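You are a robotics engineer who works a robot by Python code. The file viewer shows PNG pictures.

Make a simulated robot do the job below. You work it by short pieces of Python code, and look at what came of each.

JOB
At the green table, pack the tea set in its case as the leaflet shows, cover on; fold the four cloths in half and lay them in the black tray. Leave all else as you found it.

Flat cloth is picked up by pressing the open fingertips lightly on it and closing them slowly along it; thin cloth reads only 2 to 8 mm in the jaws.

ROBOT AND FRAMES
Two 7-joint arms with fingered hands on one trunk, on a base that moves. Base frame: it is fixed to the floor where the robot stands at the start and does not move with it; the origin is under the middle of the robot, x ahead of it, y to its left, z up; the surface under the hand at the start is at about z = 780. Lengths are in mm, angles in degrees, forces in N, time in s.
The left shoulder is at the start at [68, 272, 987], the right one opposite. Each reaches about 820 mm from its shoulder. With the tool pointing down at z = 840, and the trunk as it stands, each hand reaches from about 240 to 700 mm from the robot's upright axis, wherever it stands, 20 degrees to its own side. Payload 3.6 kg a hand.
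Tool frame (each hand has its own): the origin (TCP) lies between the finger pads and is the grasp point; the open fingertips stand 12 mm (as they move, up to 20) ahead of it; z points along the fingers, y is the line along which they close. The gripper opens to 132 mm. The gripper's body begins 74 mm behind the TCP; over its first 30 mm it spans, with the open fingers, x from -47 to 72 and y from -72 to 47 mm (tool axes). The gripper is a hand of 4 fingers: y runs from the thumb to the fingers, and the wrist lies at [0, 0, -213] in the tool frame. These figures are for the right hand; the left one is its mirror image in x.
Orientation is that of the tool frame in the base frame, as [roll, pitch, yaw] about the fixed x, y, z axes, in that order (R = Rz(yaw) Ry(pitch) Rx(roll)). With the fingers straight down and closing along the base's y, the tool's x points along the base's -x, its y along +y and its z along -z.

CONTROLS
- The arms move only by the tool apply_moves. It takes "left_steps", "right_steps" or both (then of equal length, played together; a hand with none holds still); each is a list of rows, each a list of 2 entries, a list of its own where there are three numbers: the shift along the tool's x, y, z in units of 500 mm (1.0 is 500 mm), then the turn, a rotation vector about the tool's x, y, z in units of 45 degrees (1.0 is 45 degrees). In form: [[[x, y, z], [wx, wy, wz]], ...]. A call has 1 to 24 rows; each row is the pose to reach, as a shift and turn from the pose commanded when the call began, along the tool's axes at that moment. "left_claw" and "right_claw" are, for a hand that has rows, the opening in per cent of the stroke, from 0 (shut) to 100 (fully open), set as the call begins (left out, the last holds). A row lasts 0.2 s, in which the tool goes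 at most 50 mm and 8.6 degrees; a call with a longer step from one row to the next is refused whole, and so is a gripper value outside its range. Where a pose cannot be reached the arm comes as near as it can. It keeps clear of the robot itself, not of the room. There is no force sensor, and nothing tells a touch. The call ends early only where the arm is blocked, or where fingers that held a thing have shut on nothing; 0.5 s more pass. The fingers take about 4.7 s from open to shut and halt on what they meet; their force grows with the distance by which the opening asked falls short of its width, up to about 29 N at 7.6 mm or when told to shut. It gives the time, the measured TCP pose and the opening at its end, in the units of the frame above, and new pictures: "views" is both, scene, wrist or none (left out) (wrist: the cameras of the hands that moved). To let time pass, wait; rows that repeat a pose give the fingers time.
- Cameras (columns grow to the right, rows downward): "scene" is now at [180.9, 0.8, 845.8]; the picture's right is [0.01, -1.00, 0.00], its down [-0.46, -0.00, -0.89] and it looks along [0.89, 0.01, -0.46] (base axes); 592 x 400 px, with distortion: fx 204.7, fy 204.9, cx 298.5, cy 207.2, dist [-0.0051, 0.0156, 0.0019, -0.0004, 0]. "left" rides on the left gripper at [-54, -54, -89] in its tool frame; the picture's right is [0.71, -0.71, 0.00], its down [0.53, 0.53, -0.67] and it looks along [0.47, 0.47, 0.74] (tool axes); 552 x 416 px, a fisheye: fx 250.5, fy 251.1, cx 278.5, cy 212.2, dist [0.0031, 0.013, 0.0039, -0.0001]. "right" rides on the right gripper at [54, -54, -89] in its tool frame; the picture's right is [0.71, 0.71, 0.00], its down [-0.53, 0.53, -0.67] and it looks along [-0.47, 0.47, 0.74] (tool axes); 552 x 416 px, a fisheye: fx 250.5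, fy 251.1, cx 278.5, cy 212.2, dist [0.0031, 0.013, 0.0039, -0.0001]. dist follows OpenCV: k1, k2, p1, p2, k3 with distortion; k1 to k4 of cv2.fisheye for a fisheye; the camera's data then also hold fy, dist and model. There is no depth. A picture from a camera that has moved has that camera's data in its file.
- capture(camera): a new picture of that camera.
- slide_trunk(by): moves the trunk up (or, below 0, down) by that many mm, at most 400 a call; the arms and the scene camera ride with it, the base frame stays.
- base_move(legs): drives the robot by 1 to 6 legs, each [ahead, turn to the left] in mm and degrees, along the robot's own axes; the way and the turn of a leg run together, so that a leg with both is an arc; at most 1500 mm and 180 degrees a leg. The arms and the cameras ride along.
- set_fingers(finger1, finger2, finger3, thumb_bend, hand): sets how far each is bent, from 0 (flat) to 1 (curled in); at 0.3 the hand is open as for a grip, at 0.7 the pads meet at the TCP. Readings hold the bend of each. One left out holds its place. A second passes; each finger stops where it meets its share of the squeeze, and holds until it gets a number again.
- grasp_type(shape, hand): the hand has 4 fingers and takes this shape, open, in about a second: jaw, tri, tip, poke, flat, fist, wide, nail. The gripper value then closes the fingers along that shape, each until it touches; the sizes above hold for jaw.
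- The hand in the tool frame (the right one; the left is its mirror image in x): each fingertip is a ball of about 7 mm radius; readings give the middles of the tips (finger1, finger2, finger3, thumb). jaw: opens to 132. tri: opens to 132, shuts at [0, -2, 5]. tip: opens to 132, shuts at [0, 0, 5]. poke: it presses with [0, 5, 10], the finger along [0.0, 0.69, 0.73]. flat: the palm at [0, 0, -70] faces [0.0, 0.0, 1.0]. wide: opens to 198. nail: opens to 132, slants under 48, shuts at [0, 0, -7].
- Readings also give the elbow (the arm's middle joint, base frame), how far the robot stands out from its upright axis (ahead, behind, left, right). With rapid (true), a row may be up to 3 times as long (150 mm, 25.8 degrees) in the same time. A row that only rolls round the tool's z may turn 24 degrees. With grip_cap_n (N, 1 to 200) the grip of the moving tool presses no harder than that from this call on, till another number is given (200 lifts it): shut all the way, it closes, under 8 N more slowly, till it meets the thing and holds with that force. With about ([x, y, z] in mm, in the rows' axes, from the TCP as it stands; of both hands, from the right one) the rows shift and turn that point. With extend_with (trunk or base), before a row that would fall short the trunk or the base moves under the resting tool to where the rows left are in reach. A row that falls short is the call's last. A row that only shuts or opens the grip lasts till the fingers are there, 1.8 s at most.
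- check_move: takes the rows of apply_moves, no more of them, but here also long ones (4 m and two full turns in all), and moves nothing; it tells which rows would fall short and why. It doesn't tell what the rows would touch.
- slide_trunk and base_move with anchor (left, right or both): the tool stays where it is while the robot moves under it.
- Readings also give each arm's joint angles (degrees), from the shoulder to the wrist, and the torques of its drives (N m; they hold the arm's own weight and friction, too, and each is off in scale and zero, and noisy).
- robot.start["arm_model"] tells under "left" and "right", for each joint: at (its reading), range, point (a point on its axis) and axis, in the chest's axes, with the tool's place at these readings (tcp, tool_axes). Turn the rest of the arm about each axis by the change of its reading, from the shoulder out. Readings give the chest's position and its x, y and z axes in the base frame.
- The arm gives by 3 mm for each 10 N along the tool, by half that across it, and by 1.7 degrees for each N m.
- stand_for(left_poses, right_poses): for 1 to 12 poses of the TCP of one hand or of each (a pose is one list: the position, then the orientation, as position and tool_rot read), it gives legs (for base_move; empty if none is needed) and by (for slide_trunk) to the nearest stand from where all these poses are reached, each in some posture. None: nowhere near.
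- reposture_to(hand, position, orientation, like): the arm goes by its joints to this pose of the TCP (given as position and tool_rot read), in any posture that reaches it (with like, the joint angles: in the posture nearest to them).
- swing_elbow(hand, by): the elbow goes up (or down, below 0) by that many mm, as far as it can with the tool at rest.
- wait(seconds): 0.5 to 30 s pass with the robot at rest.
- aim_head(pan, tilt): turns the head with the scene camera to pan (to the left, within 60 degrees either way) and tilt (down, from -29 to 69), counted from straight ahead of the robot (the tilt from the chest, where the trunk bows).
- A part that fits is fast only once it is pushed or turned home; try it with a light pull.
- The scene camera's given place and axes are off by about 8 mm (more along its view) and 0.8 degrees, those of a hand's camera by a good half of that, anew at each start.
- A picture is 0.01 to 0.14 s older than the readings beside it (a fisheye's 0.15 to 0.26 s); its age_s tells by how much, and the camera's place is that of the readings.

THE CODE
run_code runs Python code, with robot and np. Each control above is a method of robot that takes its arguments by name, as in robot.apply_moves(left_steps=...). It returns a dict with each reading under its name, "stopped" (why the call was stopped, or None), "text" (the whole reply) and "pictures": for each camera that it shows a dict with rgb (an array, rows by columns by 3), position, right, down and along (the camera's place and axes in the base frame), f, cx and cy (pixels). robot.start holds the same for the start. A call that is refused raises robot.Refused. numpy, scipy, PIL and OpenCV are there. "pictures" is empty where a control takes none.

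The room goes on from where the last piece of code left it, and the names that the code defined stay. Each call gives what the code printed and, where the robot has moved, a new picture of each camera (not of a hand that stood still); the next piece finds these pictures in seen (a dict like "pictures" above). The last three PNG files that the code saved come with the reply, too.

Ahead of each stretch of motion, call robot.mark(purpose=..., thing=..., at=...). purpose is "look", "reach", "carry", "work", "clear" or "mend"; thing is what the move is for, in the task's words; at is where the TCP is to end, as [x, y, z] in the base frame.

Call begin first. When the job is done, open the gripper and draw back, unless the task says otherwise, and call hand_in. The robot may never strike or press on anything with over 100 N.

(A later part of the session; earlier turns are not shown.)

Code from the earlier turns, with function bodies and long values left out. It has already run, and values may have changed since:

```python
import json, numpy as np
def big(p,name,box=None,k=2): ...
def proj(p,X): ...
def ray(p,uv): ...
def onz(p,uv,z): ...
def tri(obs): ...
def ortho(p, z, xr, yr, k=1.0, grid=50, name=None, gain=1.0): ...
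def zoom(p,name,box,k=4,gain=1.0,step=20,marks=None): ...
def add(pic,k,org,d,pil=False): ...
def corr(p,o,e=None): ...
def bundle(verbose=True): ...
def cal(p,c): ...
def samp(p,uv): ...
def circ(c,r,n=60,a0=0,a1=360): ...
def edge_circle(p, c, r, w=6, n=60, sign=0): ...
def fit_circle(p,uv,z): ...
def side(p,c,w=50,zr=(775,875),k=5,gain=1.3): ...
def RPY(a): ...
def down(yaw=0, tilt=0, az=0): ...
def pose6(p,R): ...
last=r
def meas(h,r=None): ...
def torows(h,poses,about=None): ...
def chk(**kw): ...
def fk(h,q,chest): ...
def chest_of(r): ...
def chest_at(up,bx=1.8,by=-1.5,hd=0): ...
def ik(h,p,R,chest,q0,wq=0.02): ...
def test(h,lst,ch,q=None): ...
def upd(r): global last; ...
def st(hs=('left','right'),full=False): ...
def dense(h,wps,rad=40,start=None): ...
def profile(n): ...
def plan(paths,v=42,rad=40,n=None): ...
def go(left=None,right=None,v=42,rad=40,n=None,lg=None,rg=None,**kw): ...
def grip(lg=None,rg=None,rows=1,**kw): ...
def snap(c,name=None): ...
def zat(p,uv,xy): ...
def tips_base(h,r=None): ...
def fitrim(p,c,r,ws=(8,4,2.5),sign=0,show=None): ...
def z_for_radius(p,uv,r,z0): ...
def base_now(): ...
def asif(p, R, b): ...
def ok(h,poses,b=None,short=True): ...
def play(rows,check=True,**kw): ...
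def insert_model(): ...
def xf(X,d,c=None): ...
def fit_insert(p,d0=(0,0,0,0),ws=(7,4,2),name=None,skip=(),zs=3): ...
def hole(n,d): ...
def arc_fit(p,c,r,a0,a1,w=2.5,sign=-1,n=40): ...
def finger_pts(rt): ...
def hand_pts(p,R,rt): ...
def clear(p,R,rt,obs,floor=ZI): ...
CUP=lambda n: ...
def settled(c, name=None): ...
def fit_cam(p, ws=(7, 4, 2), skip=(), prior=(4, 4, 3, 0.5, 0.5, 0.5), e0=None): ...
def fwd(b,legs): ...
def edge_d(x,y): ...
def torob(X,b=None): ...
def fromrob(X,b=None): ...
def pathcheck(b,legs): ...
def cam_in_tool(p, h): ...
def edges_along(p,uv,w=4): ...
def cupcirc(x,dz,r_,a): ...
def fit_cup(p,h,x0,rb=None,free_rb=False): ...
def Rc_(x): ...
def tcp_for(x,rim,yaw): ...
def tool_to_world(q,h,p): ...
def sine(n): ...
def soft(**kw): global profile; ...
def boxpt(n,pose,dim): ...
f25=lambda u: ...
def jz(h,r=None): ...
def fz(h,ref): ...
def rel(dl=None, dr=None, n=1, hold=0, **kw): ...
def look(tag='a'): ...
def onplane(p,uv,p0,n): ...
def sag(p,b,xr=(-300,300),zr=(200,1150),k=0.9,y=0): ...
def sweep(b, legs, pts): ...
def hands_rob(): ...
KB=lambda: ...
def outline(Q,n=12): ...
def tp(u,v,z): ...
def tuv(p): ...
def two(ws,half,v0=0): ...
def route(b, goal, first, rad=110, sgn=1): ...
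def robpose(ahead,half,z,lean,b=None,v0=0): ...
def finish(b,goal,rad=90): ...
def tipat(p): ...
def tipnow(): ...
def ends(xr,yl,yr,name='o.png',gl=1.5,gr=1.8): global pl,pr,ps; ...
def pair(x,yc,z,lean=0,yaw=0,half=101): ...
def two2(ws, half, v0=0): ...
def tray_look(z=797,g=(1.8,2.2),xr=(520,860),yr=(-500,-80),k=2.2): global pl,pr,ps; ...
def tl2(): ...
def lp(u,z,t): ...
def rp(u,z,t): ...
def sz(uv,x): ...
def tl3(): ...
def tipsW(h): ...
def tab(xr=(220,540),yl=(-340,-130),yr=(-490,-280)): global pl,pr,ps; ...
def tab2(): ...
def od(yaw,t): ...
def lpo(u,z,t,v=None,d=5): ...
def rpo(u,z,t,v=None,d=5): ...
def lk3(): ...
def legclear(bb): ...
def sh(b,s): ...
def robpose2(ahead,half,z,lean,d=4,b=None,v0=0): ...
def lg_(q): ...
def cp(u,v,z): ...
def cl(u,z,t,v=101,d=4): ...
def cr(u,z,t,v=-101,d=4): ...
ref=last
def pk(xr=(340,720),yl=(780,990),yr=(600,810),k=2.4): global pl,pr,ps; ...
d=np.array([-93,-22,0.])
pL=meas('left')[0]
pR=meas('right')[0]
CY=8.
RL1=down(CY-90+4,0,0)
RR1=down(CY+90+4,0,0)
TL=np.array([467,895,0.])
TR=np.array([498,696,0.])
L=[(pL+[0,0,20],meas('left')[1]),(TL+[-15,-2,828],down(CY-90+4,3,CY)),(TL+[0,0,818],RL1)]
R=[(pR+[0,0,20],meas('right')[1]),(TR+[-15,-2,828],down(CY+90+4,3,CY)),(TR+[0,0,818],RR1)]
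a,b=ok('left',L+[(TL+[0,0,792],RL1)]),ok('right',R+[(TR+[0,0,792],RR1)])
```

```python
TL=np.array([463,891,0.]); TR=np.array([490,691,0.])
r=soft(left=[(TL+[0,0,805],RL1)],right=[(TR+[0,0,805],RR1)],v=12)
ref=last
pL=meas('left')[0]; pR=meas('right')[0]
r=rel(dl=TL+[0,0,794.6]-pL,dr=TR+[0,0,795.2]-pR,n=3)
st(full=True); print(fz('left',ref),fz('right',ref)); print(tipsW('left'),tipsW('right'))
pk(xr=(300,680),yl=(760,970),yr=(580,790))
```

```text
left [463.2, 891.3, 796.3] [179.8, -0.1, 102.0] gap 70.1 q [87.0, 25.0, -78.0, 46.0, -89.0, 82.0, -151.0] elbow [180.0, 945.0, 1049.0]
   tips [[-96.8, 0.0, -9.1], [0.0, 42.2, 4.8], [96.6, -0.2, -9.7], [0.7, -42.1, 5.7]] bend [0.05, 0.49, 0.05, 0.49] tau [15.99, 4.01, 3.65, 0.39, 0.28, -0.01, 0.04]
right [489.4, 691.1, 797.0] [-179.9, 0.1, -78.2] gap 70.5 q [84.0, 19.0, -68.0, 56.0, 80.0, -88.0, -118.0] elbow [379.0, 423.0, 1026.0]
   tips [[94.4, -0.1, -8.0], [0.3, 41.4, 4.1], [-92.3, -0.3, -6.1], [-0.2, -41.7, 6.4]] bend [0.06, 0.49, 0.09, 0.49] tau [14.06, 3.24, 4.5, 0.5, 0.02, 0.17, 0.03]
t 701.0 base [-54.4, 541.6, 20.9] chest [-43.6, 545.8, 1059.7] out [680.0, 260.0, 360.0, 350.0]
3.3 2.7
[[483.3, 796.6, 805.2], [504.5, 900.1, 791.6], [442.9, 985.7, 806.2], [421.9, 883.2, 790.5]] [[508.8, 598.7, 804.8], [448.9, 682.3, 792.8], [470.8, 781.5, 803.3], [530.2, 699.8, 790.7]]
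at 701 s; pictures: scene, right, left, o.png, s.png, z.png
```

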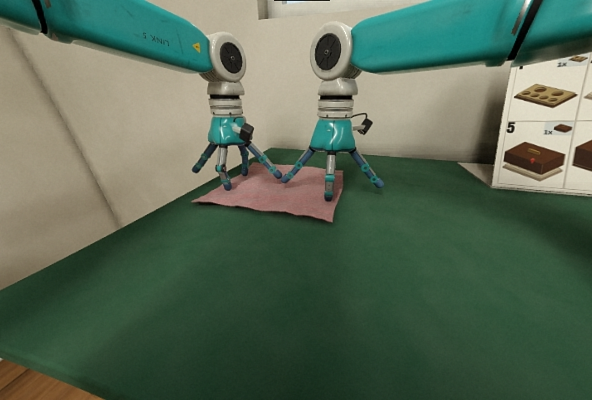

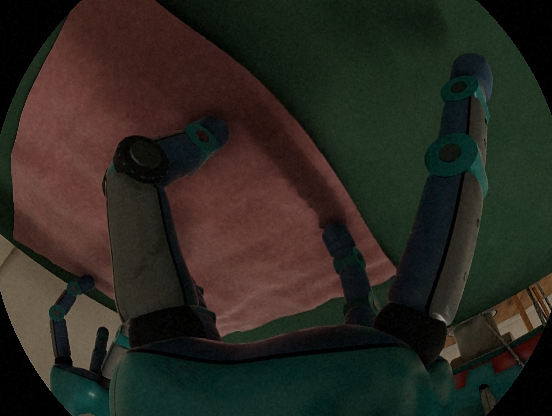

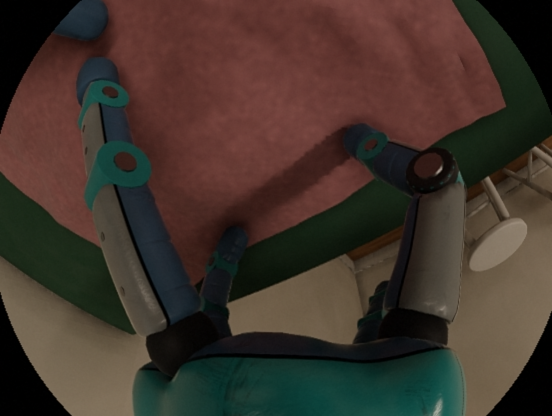

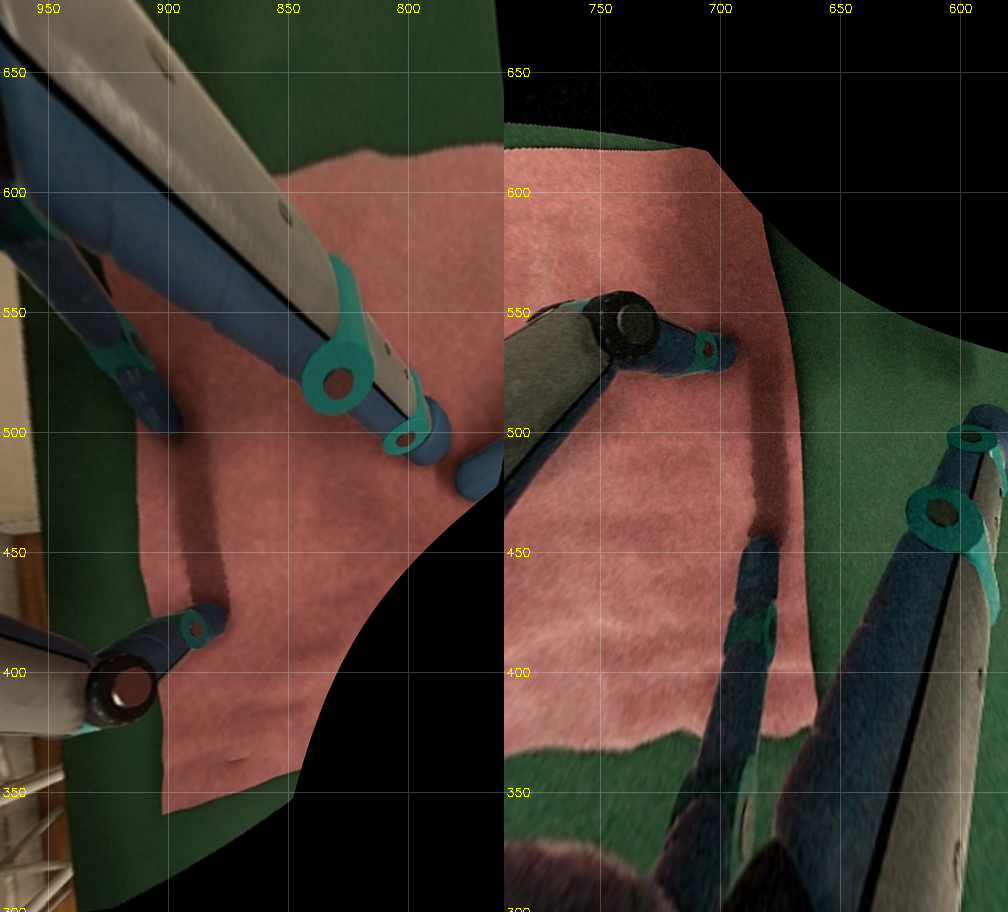

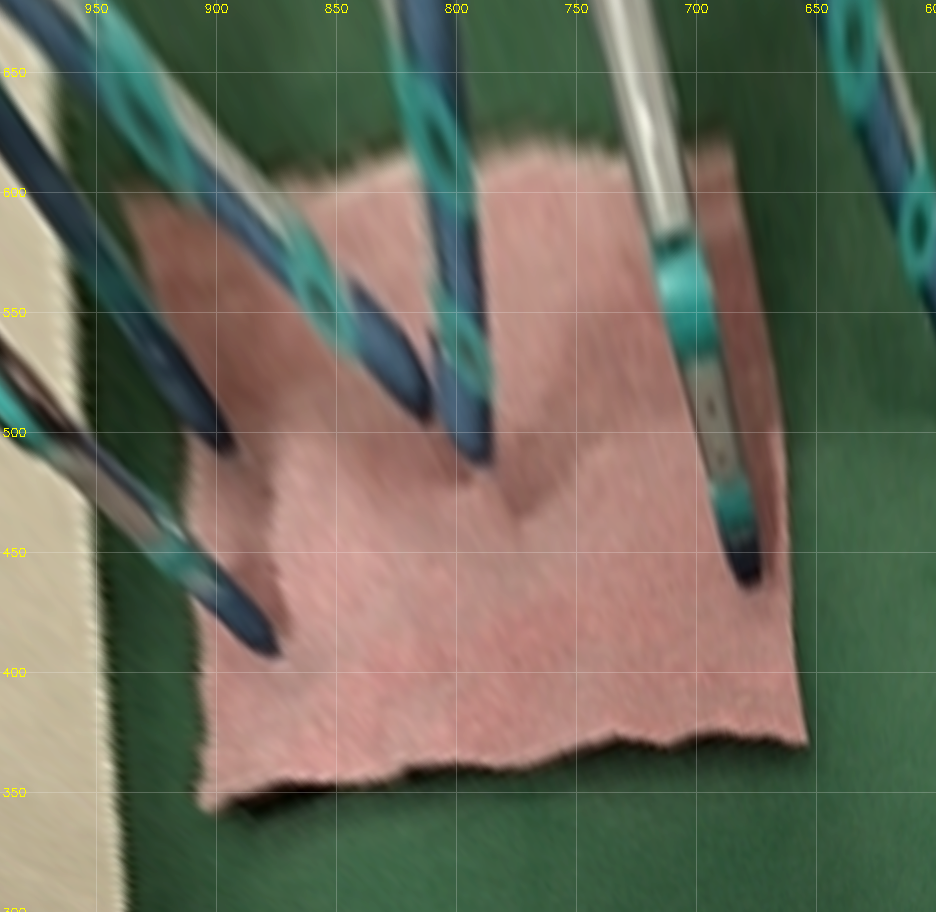

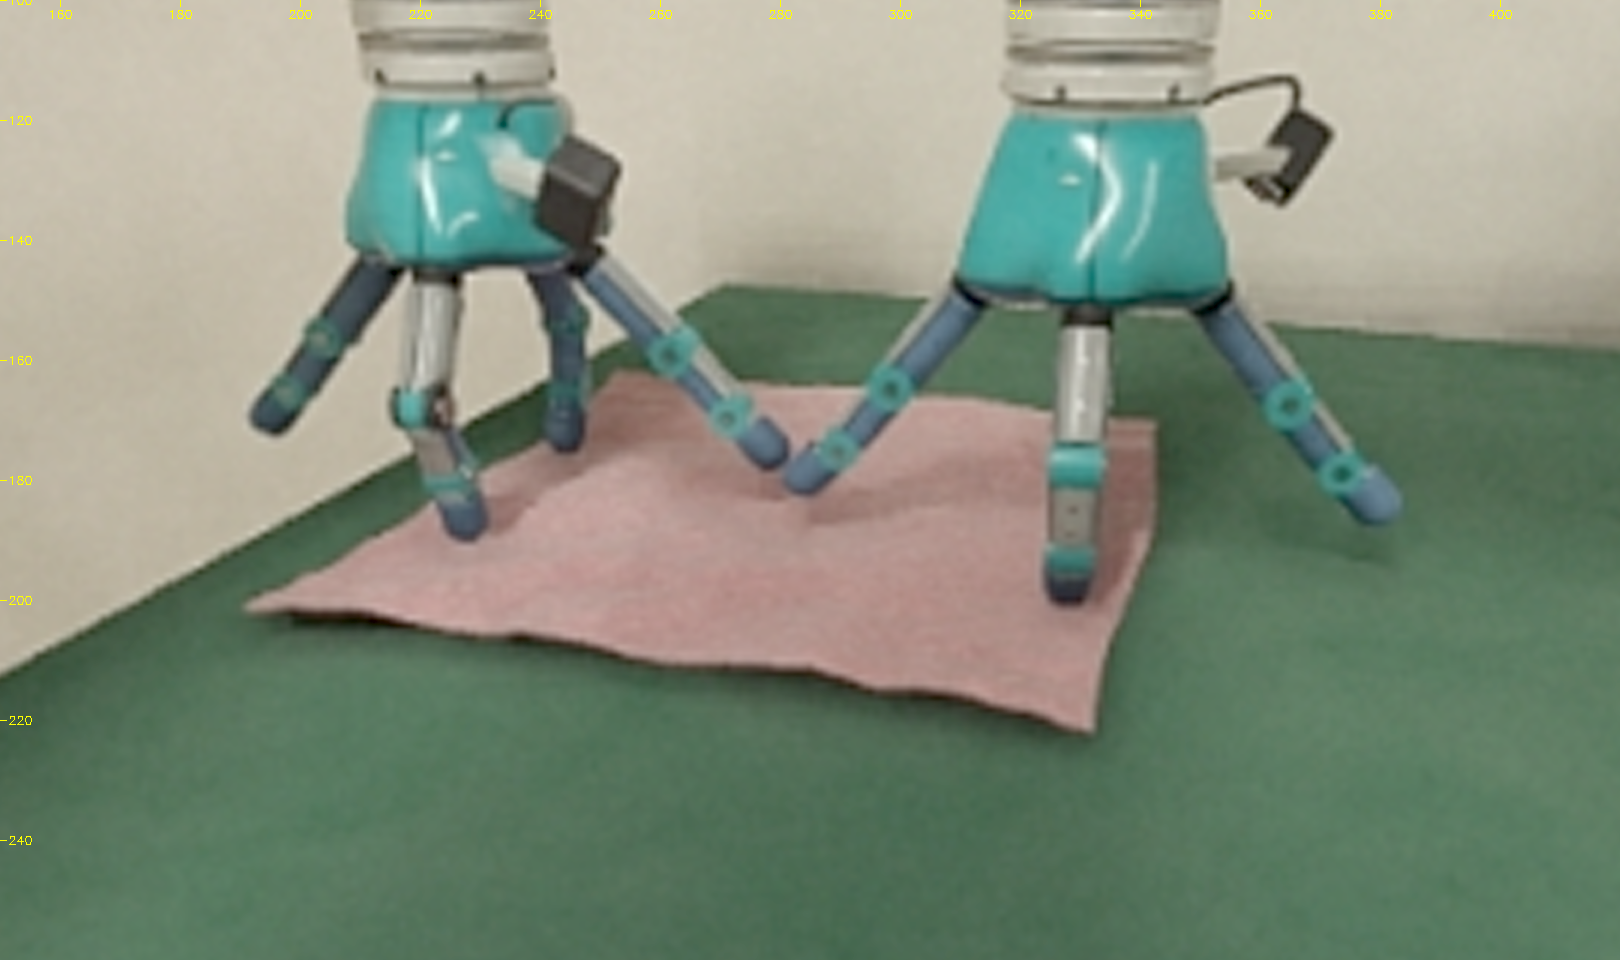

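```python
robot.mark(purpose="work",thing="pink cloth",at=[463,891,795])
r=rel(dl=(0,0,-1.2),dr=(0,0,-1.5),n=2,hold=2,left_claw=34/1.32,right_claw=34/1.32,grip_cap_n=7)
st(full=True); print(fz('left',ref),fz('right',ref)); print(tipsW('left'),tipsW('right'))
pk(xr=(300,680),yl=(760,970),yr=(580,790))
```

```text
STOPPED: stopped in row 1 (left hand): the held thing left the tool; the commanded pose is now the measured one
left [463.3, 890.5, 794.5] [179.9, -0.1, 101.9] gap 37.0 q [87.0, 24.0, -78.0, 46.0, -89.0, 82.0, -151.0] elbow [180.0, 944.0, 1048.0]
   tips [[-93.1, 0.0, -7.1], [0.4, 22.1, 4.3], [92.2, -0.1, -7.7], [-0.3, -18.7, 3.0]] bend [0.09, 0.62, 0.08, 0.6] tau [16.59, 4.42, 3.8, -0.3, 0.12, 0.21, 0.02]
right [489.6, 691.2, 795.8] [-180.0, 0.1, -78.2] gap 40.7 q [84.0, 19.0, -68.0, 56.0, 80.0, -88.0, -118.0] elbow [378.0, 423.0, 1026.0]
   tips [[93.0, -0.8, -6.4], [0.2, 28.7, 3.6], [-90.4, -0.4, -3.5], [0.9, -20.0, 3.8]] bend [0.08, 0.57, 0.11, 0.61] tau [14.28, 4.65, 4.24, 0.53, -0.26, 0.13, 0.06]
t 702.5 base [-54.4, 541.6, 20.9] chest [-43.4, 545.9, 1059.5] out [670.0, 260.0, 360.0, 350.0]
2.1 2.1
[[482.5, 799.4, 801.4], [484.8, 895.5, 790.2], [444.2, 980.7, 802.4], [445.1, 886.4, 791.5]] [[509.4, 600.3, 802.0], [461.5, 685.1, 792.2], [471.5, 779.8, 799.5], [509.4, 694.4, 792.0]]
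at 702 s; pictures: scene, right, left, o.png, s.png, z.png
```

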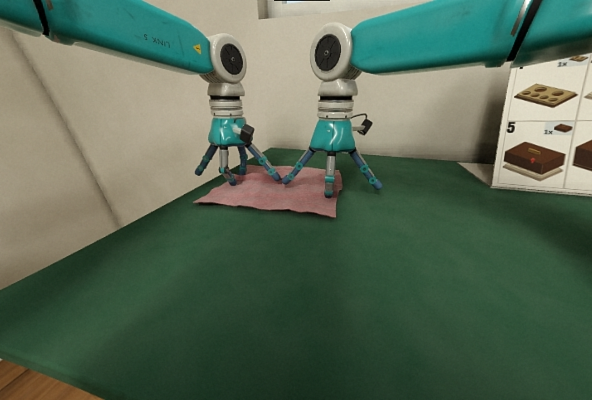

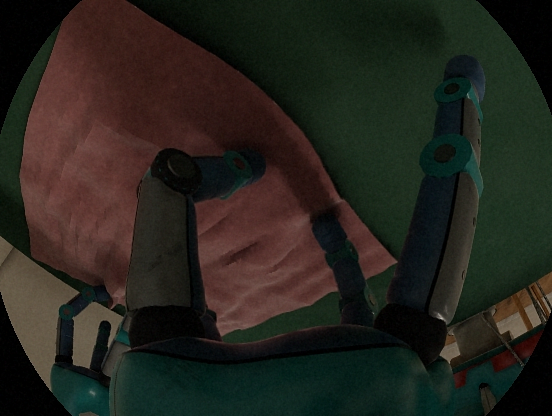

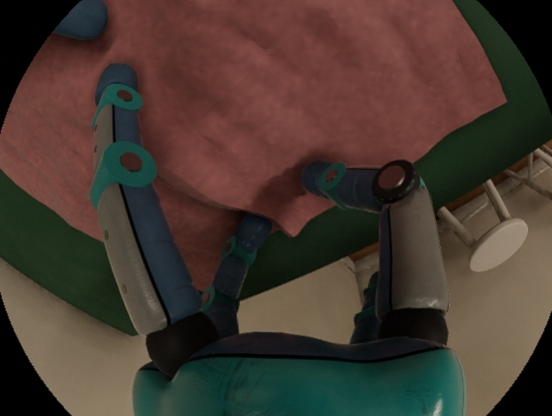

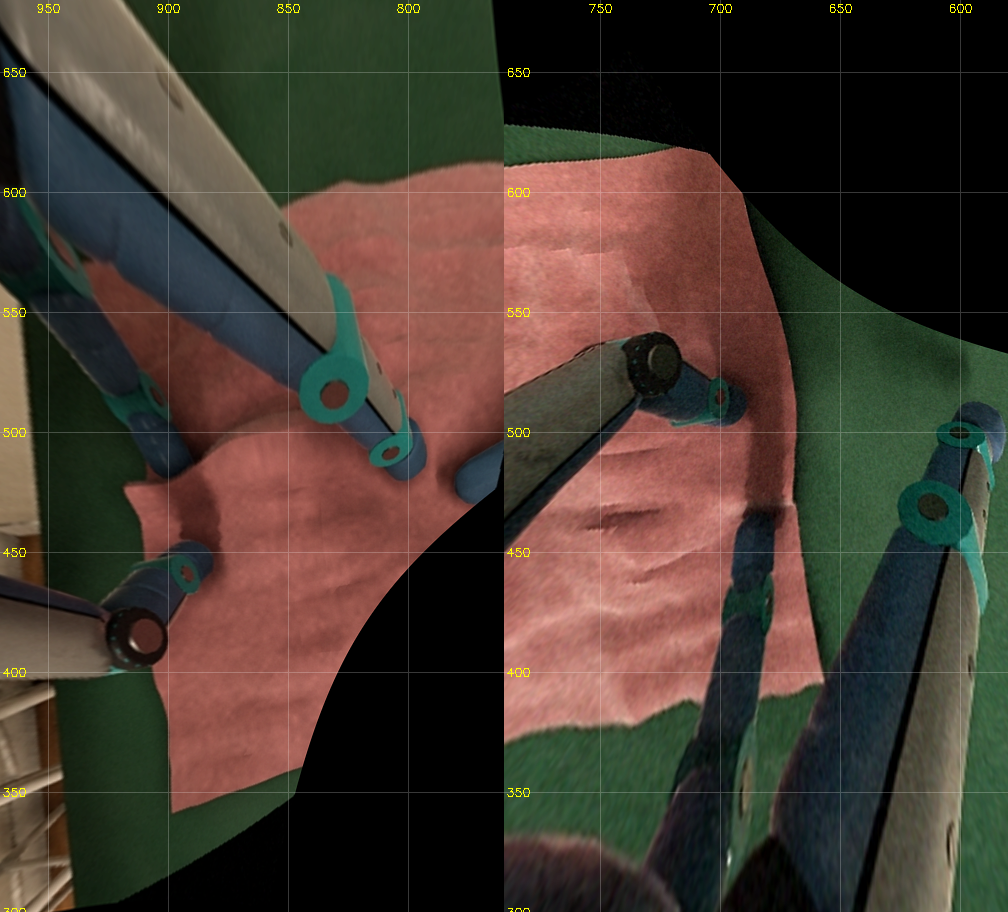

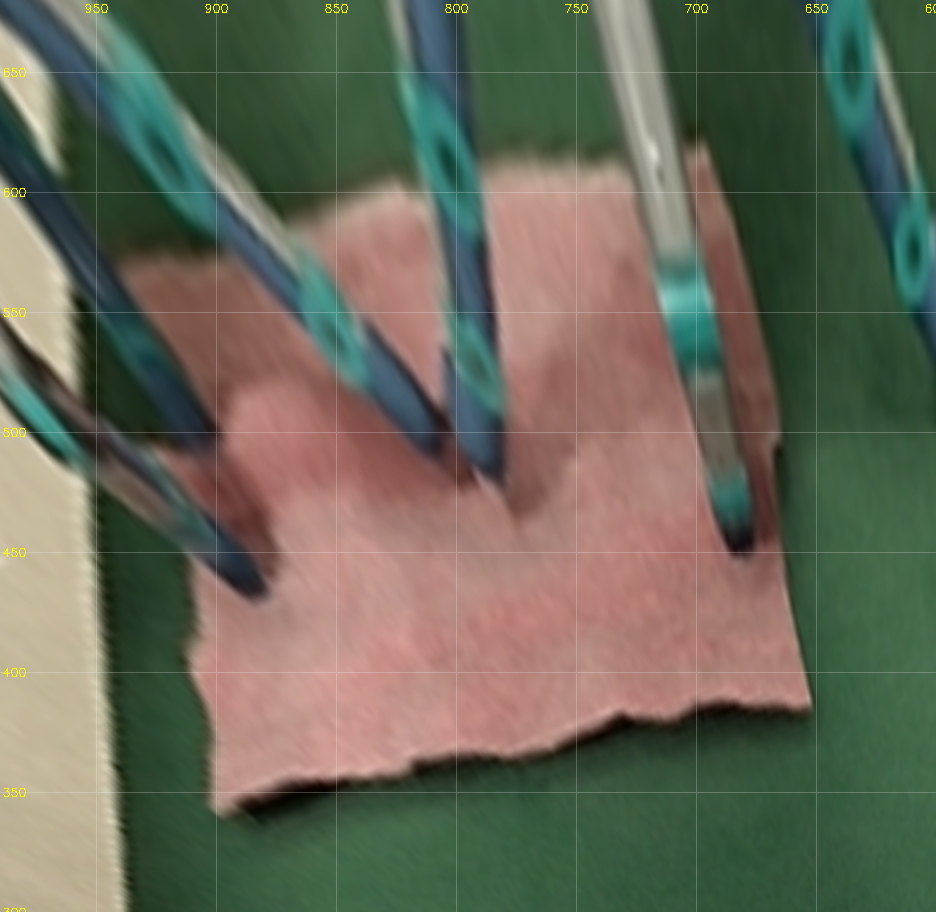

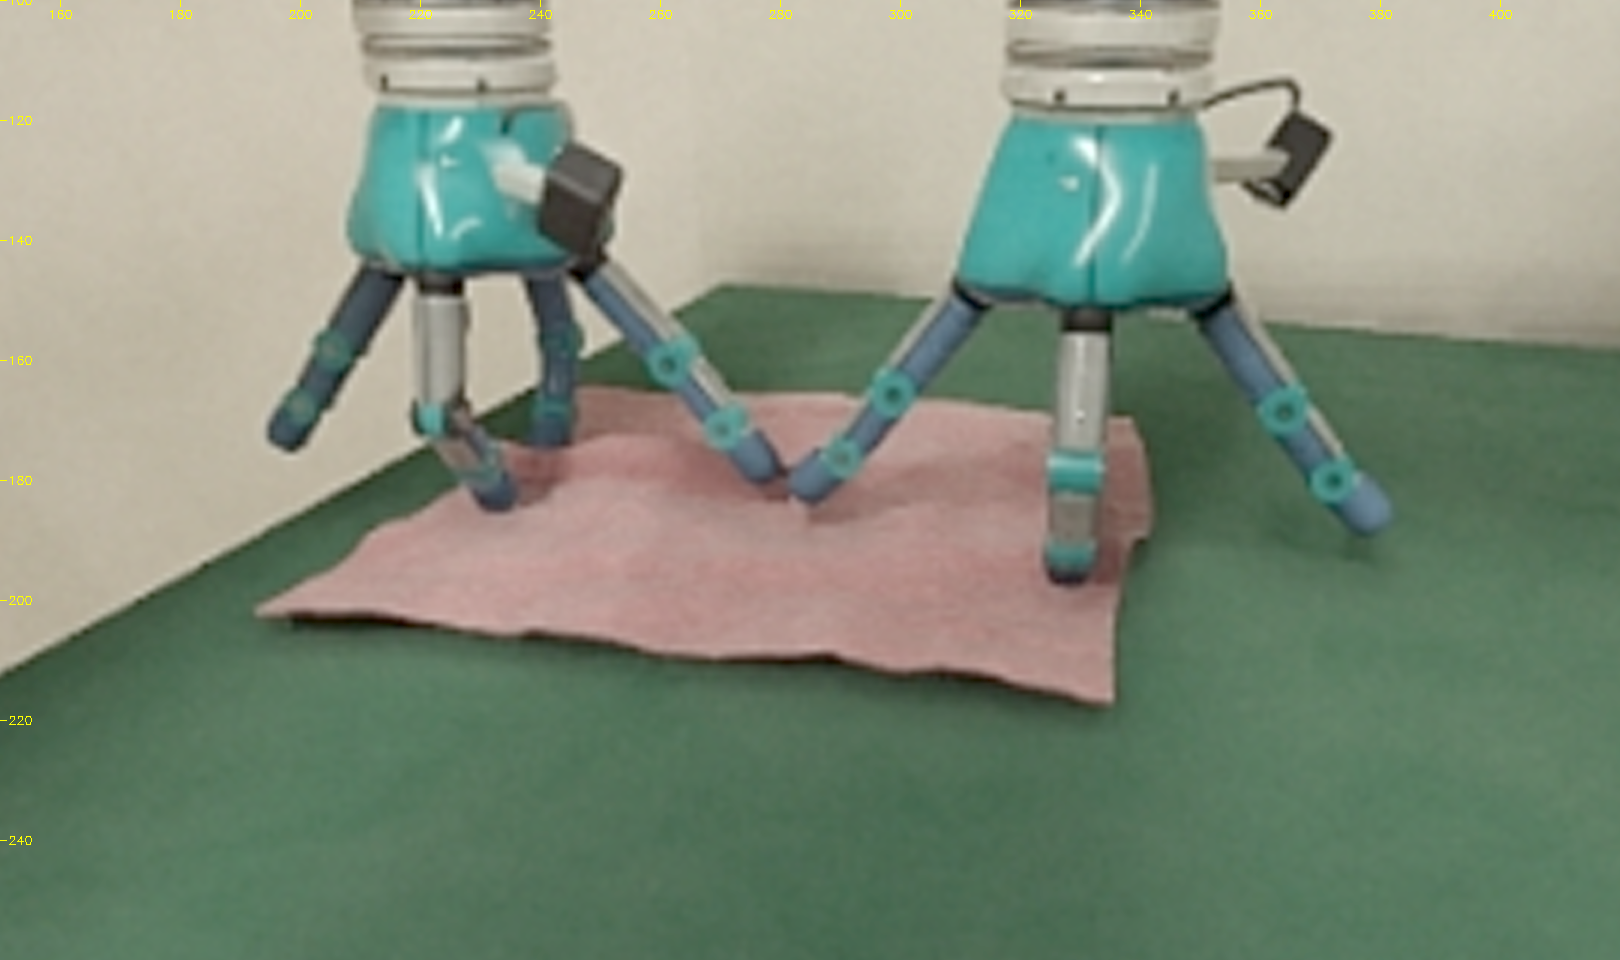

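```python
robot.mark(purpose="mend",thing="pink cloth",at=[463,891,795])
RL2=down(CY-90+4,2.5,CY+4); RR2=down(CY+90+4,-2.5,CY+4)
pL=meas('left')[0]; pR=meas('right')[0]
print(ok('left',[(pL+[0,0,8],RL2)]),ok('right',[(pR+[0,0,8],RR2)]))
r=soft(left=[(pL+[0,0,8],RL2)],right=[(pR+[0,0,8],RR2)],v=8)
r=upd(robot.set_fingers(thumb_bend=0.49,hand='left'))
r=upd(robot.set_fingers(thumb_bend=0.49,hand='right'))
st(full=True); print(tipsW('left'),tipsW('right'))
pk(xr=(300,680),yl=(760,970),yr=(580,790))
```

```text
every row is in reach every row is in reach
STOPPED: stopped in row 2 (left hand): the held thing left the tool; the commanded pose is now the measured one
left [463.4, 890.7, 802.2] [177.6, 0.0, 102.0] gap 90.4 q [87.0, 27.0, -78.0, 51.0, -90.0, 80.0, -148.0] elbow [175.0, 957.0, 1053.0]
   tips [[-96.6, -0.2, -9.1], [0.1, 24.1, 5.3], [94.5, 1.0, -6.6], [-0.1, -41.2, 5.4]] bend [0.05, 0.6, 0.07, 0.49] tau [17.21, 4.71, 4.27, 0.02, 0.05, -0.01, 0.09]
right [489.4, 691.1, 803.6] [177.5, 0.1, -77.8] gap 89.1 q [85.0, 18.0, -67.0, 52.0, 82.0, -90.0, -121.0] elbow [376.0, 430.0, 1030.0]
   tips [[94.8, -0.2, -8.4], [0.3, 24.0, 5.3], [-91.2, -0.5, -5.6], [0.1, -39.5, 5.9]] bend [0.06, 0.6, 0.1, 0.5] tau [15.66, 4.34, 4.91, 0.81, 0.08, 0.01, 0.04]
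t 706.0 base [-54.4, 541.6, 20.9] chest [-43.0, 546.0, 1059.5] out [670.0, 260.0, 380.0, 350.0]
[[482.9, 796.1, 811.3], [487.1, 895.9, 797.9], [444.5, 983.3, 808.8], [423.4, 882.1, 795.1]] [[510.0, 598.5, 811.8], [465.8, 685.7, 799.4], [470.9, 780.4, 809.3], [527.7, 699.3, 796.0]]
at 706 s; pictures: scene, right, left, o.png, s.png, z.png
```

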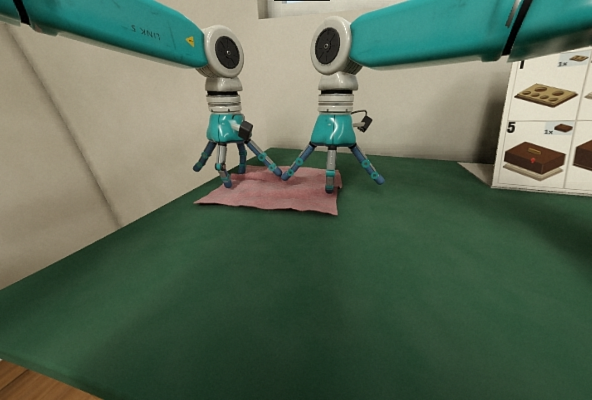

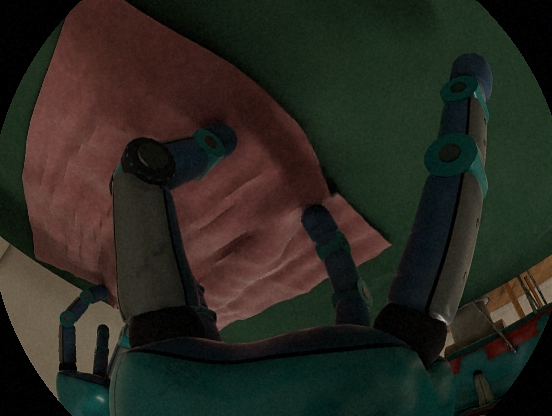

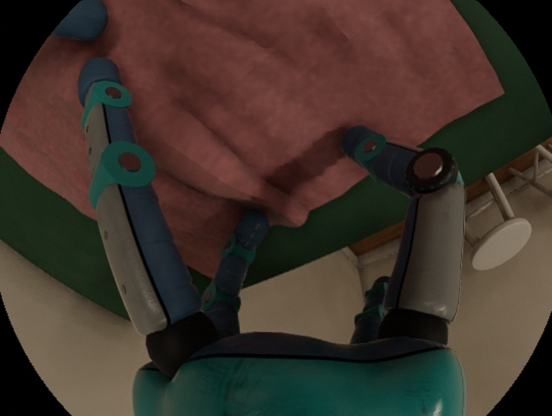

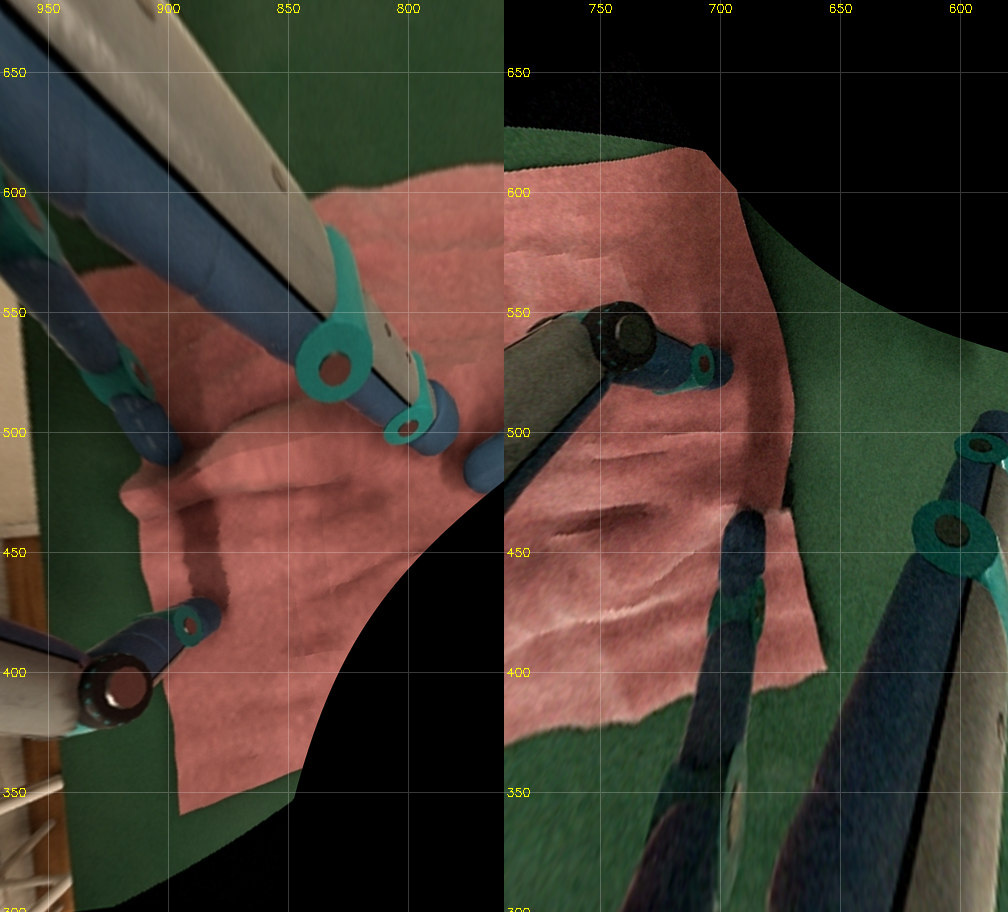

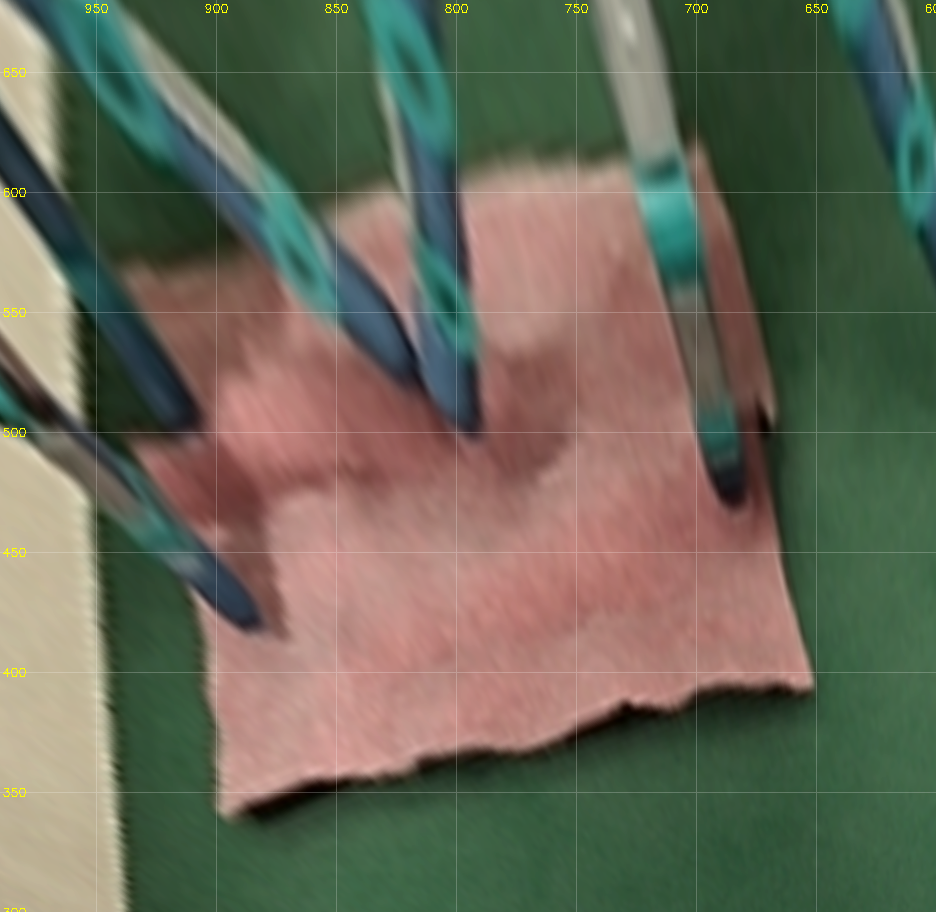

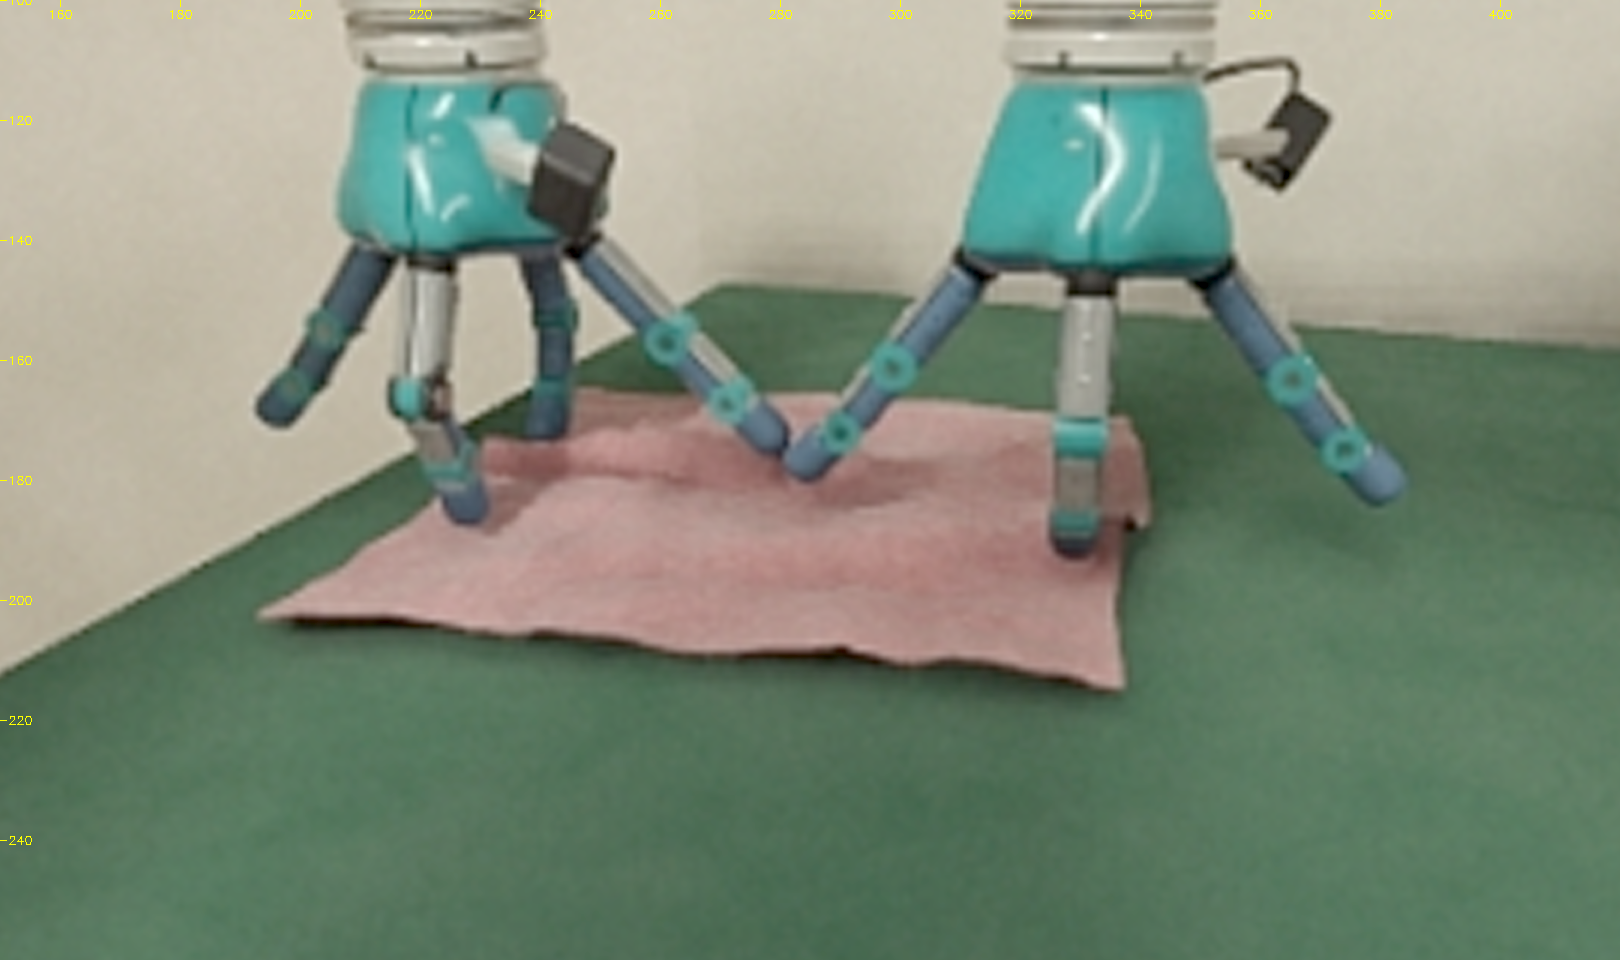

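```python
ref=last
robot.mark(purpose="work",thing="pink cloth",at=[461,890,794])
r=rel(dl=(-2.5,-0.5,-8.3),dr=(1,0,-8.8),n=3)
print(fz('left',ref),fz('right',ref)); print(tipsW('left'),tipsW('right'))
r=upd(robot.set_fingers(thumb_bend=0.62,hand='left'))
r=upd(robot.set_fingers(thumb_bend=0.62,hand='right'))
st(full=True); print(fz('left',ref),fz('right',ref)); print(tipsW('left'),tipsW('right'))
pk(xr=(300,680),yl=(760,970),yr=(580,790))
```

```text
5.8 4.7
[[480.2, 795.4, 806.3], [484.4, 895.1, 792.6], [441.8, 982.6, 803.5], [421.7, 881.8, 790.4]] [[510.6, 598.7, 805.5], [466.3, 685.8, 793.0], [471.2, 780.4, 803.3], [529.5, 700.0, 791.1]]
left [459.0, 889.5, 798.6] [178.4, 0.0, 101.9] gap 89.1 q [87.0, 27.0, -79.0, 51.0, -90.0, 81.0, -148.0] elbow [174.0, 957.0, 1051.0]
   tips [[-96.6, -0.2, -9.1], [0.1, 24.1, 5.3], [94.0, 0.3, -6.9], [-0.7, -37.5, 7.5]] bend [0.05, 0.6, 0.07, 0.54] tau [13.89, 3.47, 3.2, -0.34, -0.73, -1.54, 0.12]
right [491.5, 691.4, 798.7] [178.3, 0.2, -77.8] gap 88.5 q [84.0, 17.0, -67.0, 52.0, 81.0, -89.0, -122.0] elbow [375.0, 430.0, 1027.0]
   tips [[95.0, 0.3, -9.5], [0.3, 24.0, 5.3], [-91.9, 0.3, -4.4], [0.4, -36.6, 6.4]] bend [0.06, 0.6, 0.09, 0.54] tau [11.51, 2.22, 3.49, 1.13, 1.02, -0.6, 0.05]
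t 709.5 base [-54.4, 541.6, 20.9] chest [-44.4, 545.3, 1059.6] out [660.0, 260.0, 380.0, 350.0]
5.9 8.1
[[478.5, 794.9, 807.7], [482.7, 894.6, 794.0], [439.7, 981.5, 805.5], [422.7, 881.1, 790.1]] [[511.6, 598.5, 807.9], [468.0, 686.0, 794.1], [471.9, 781.2, 803.4], [527.2, 698.7, 791.2]]
at 710 s; pictures: scene, right, left, o.png, s.png, z.png
```

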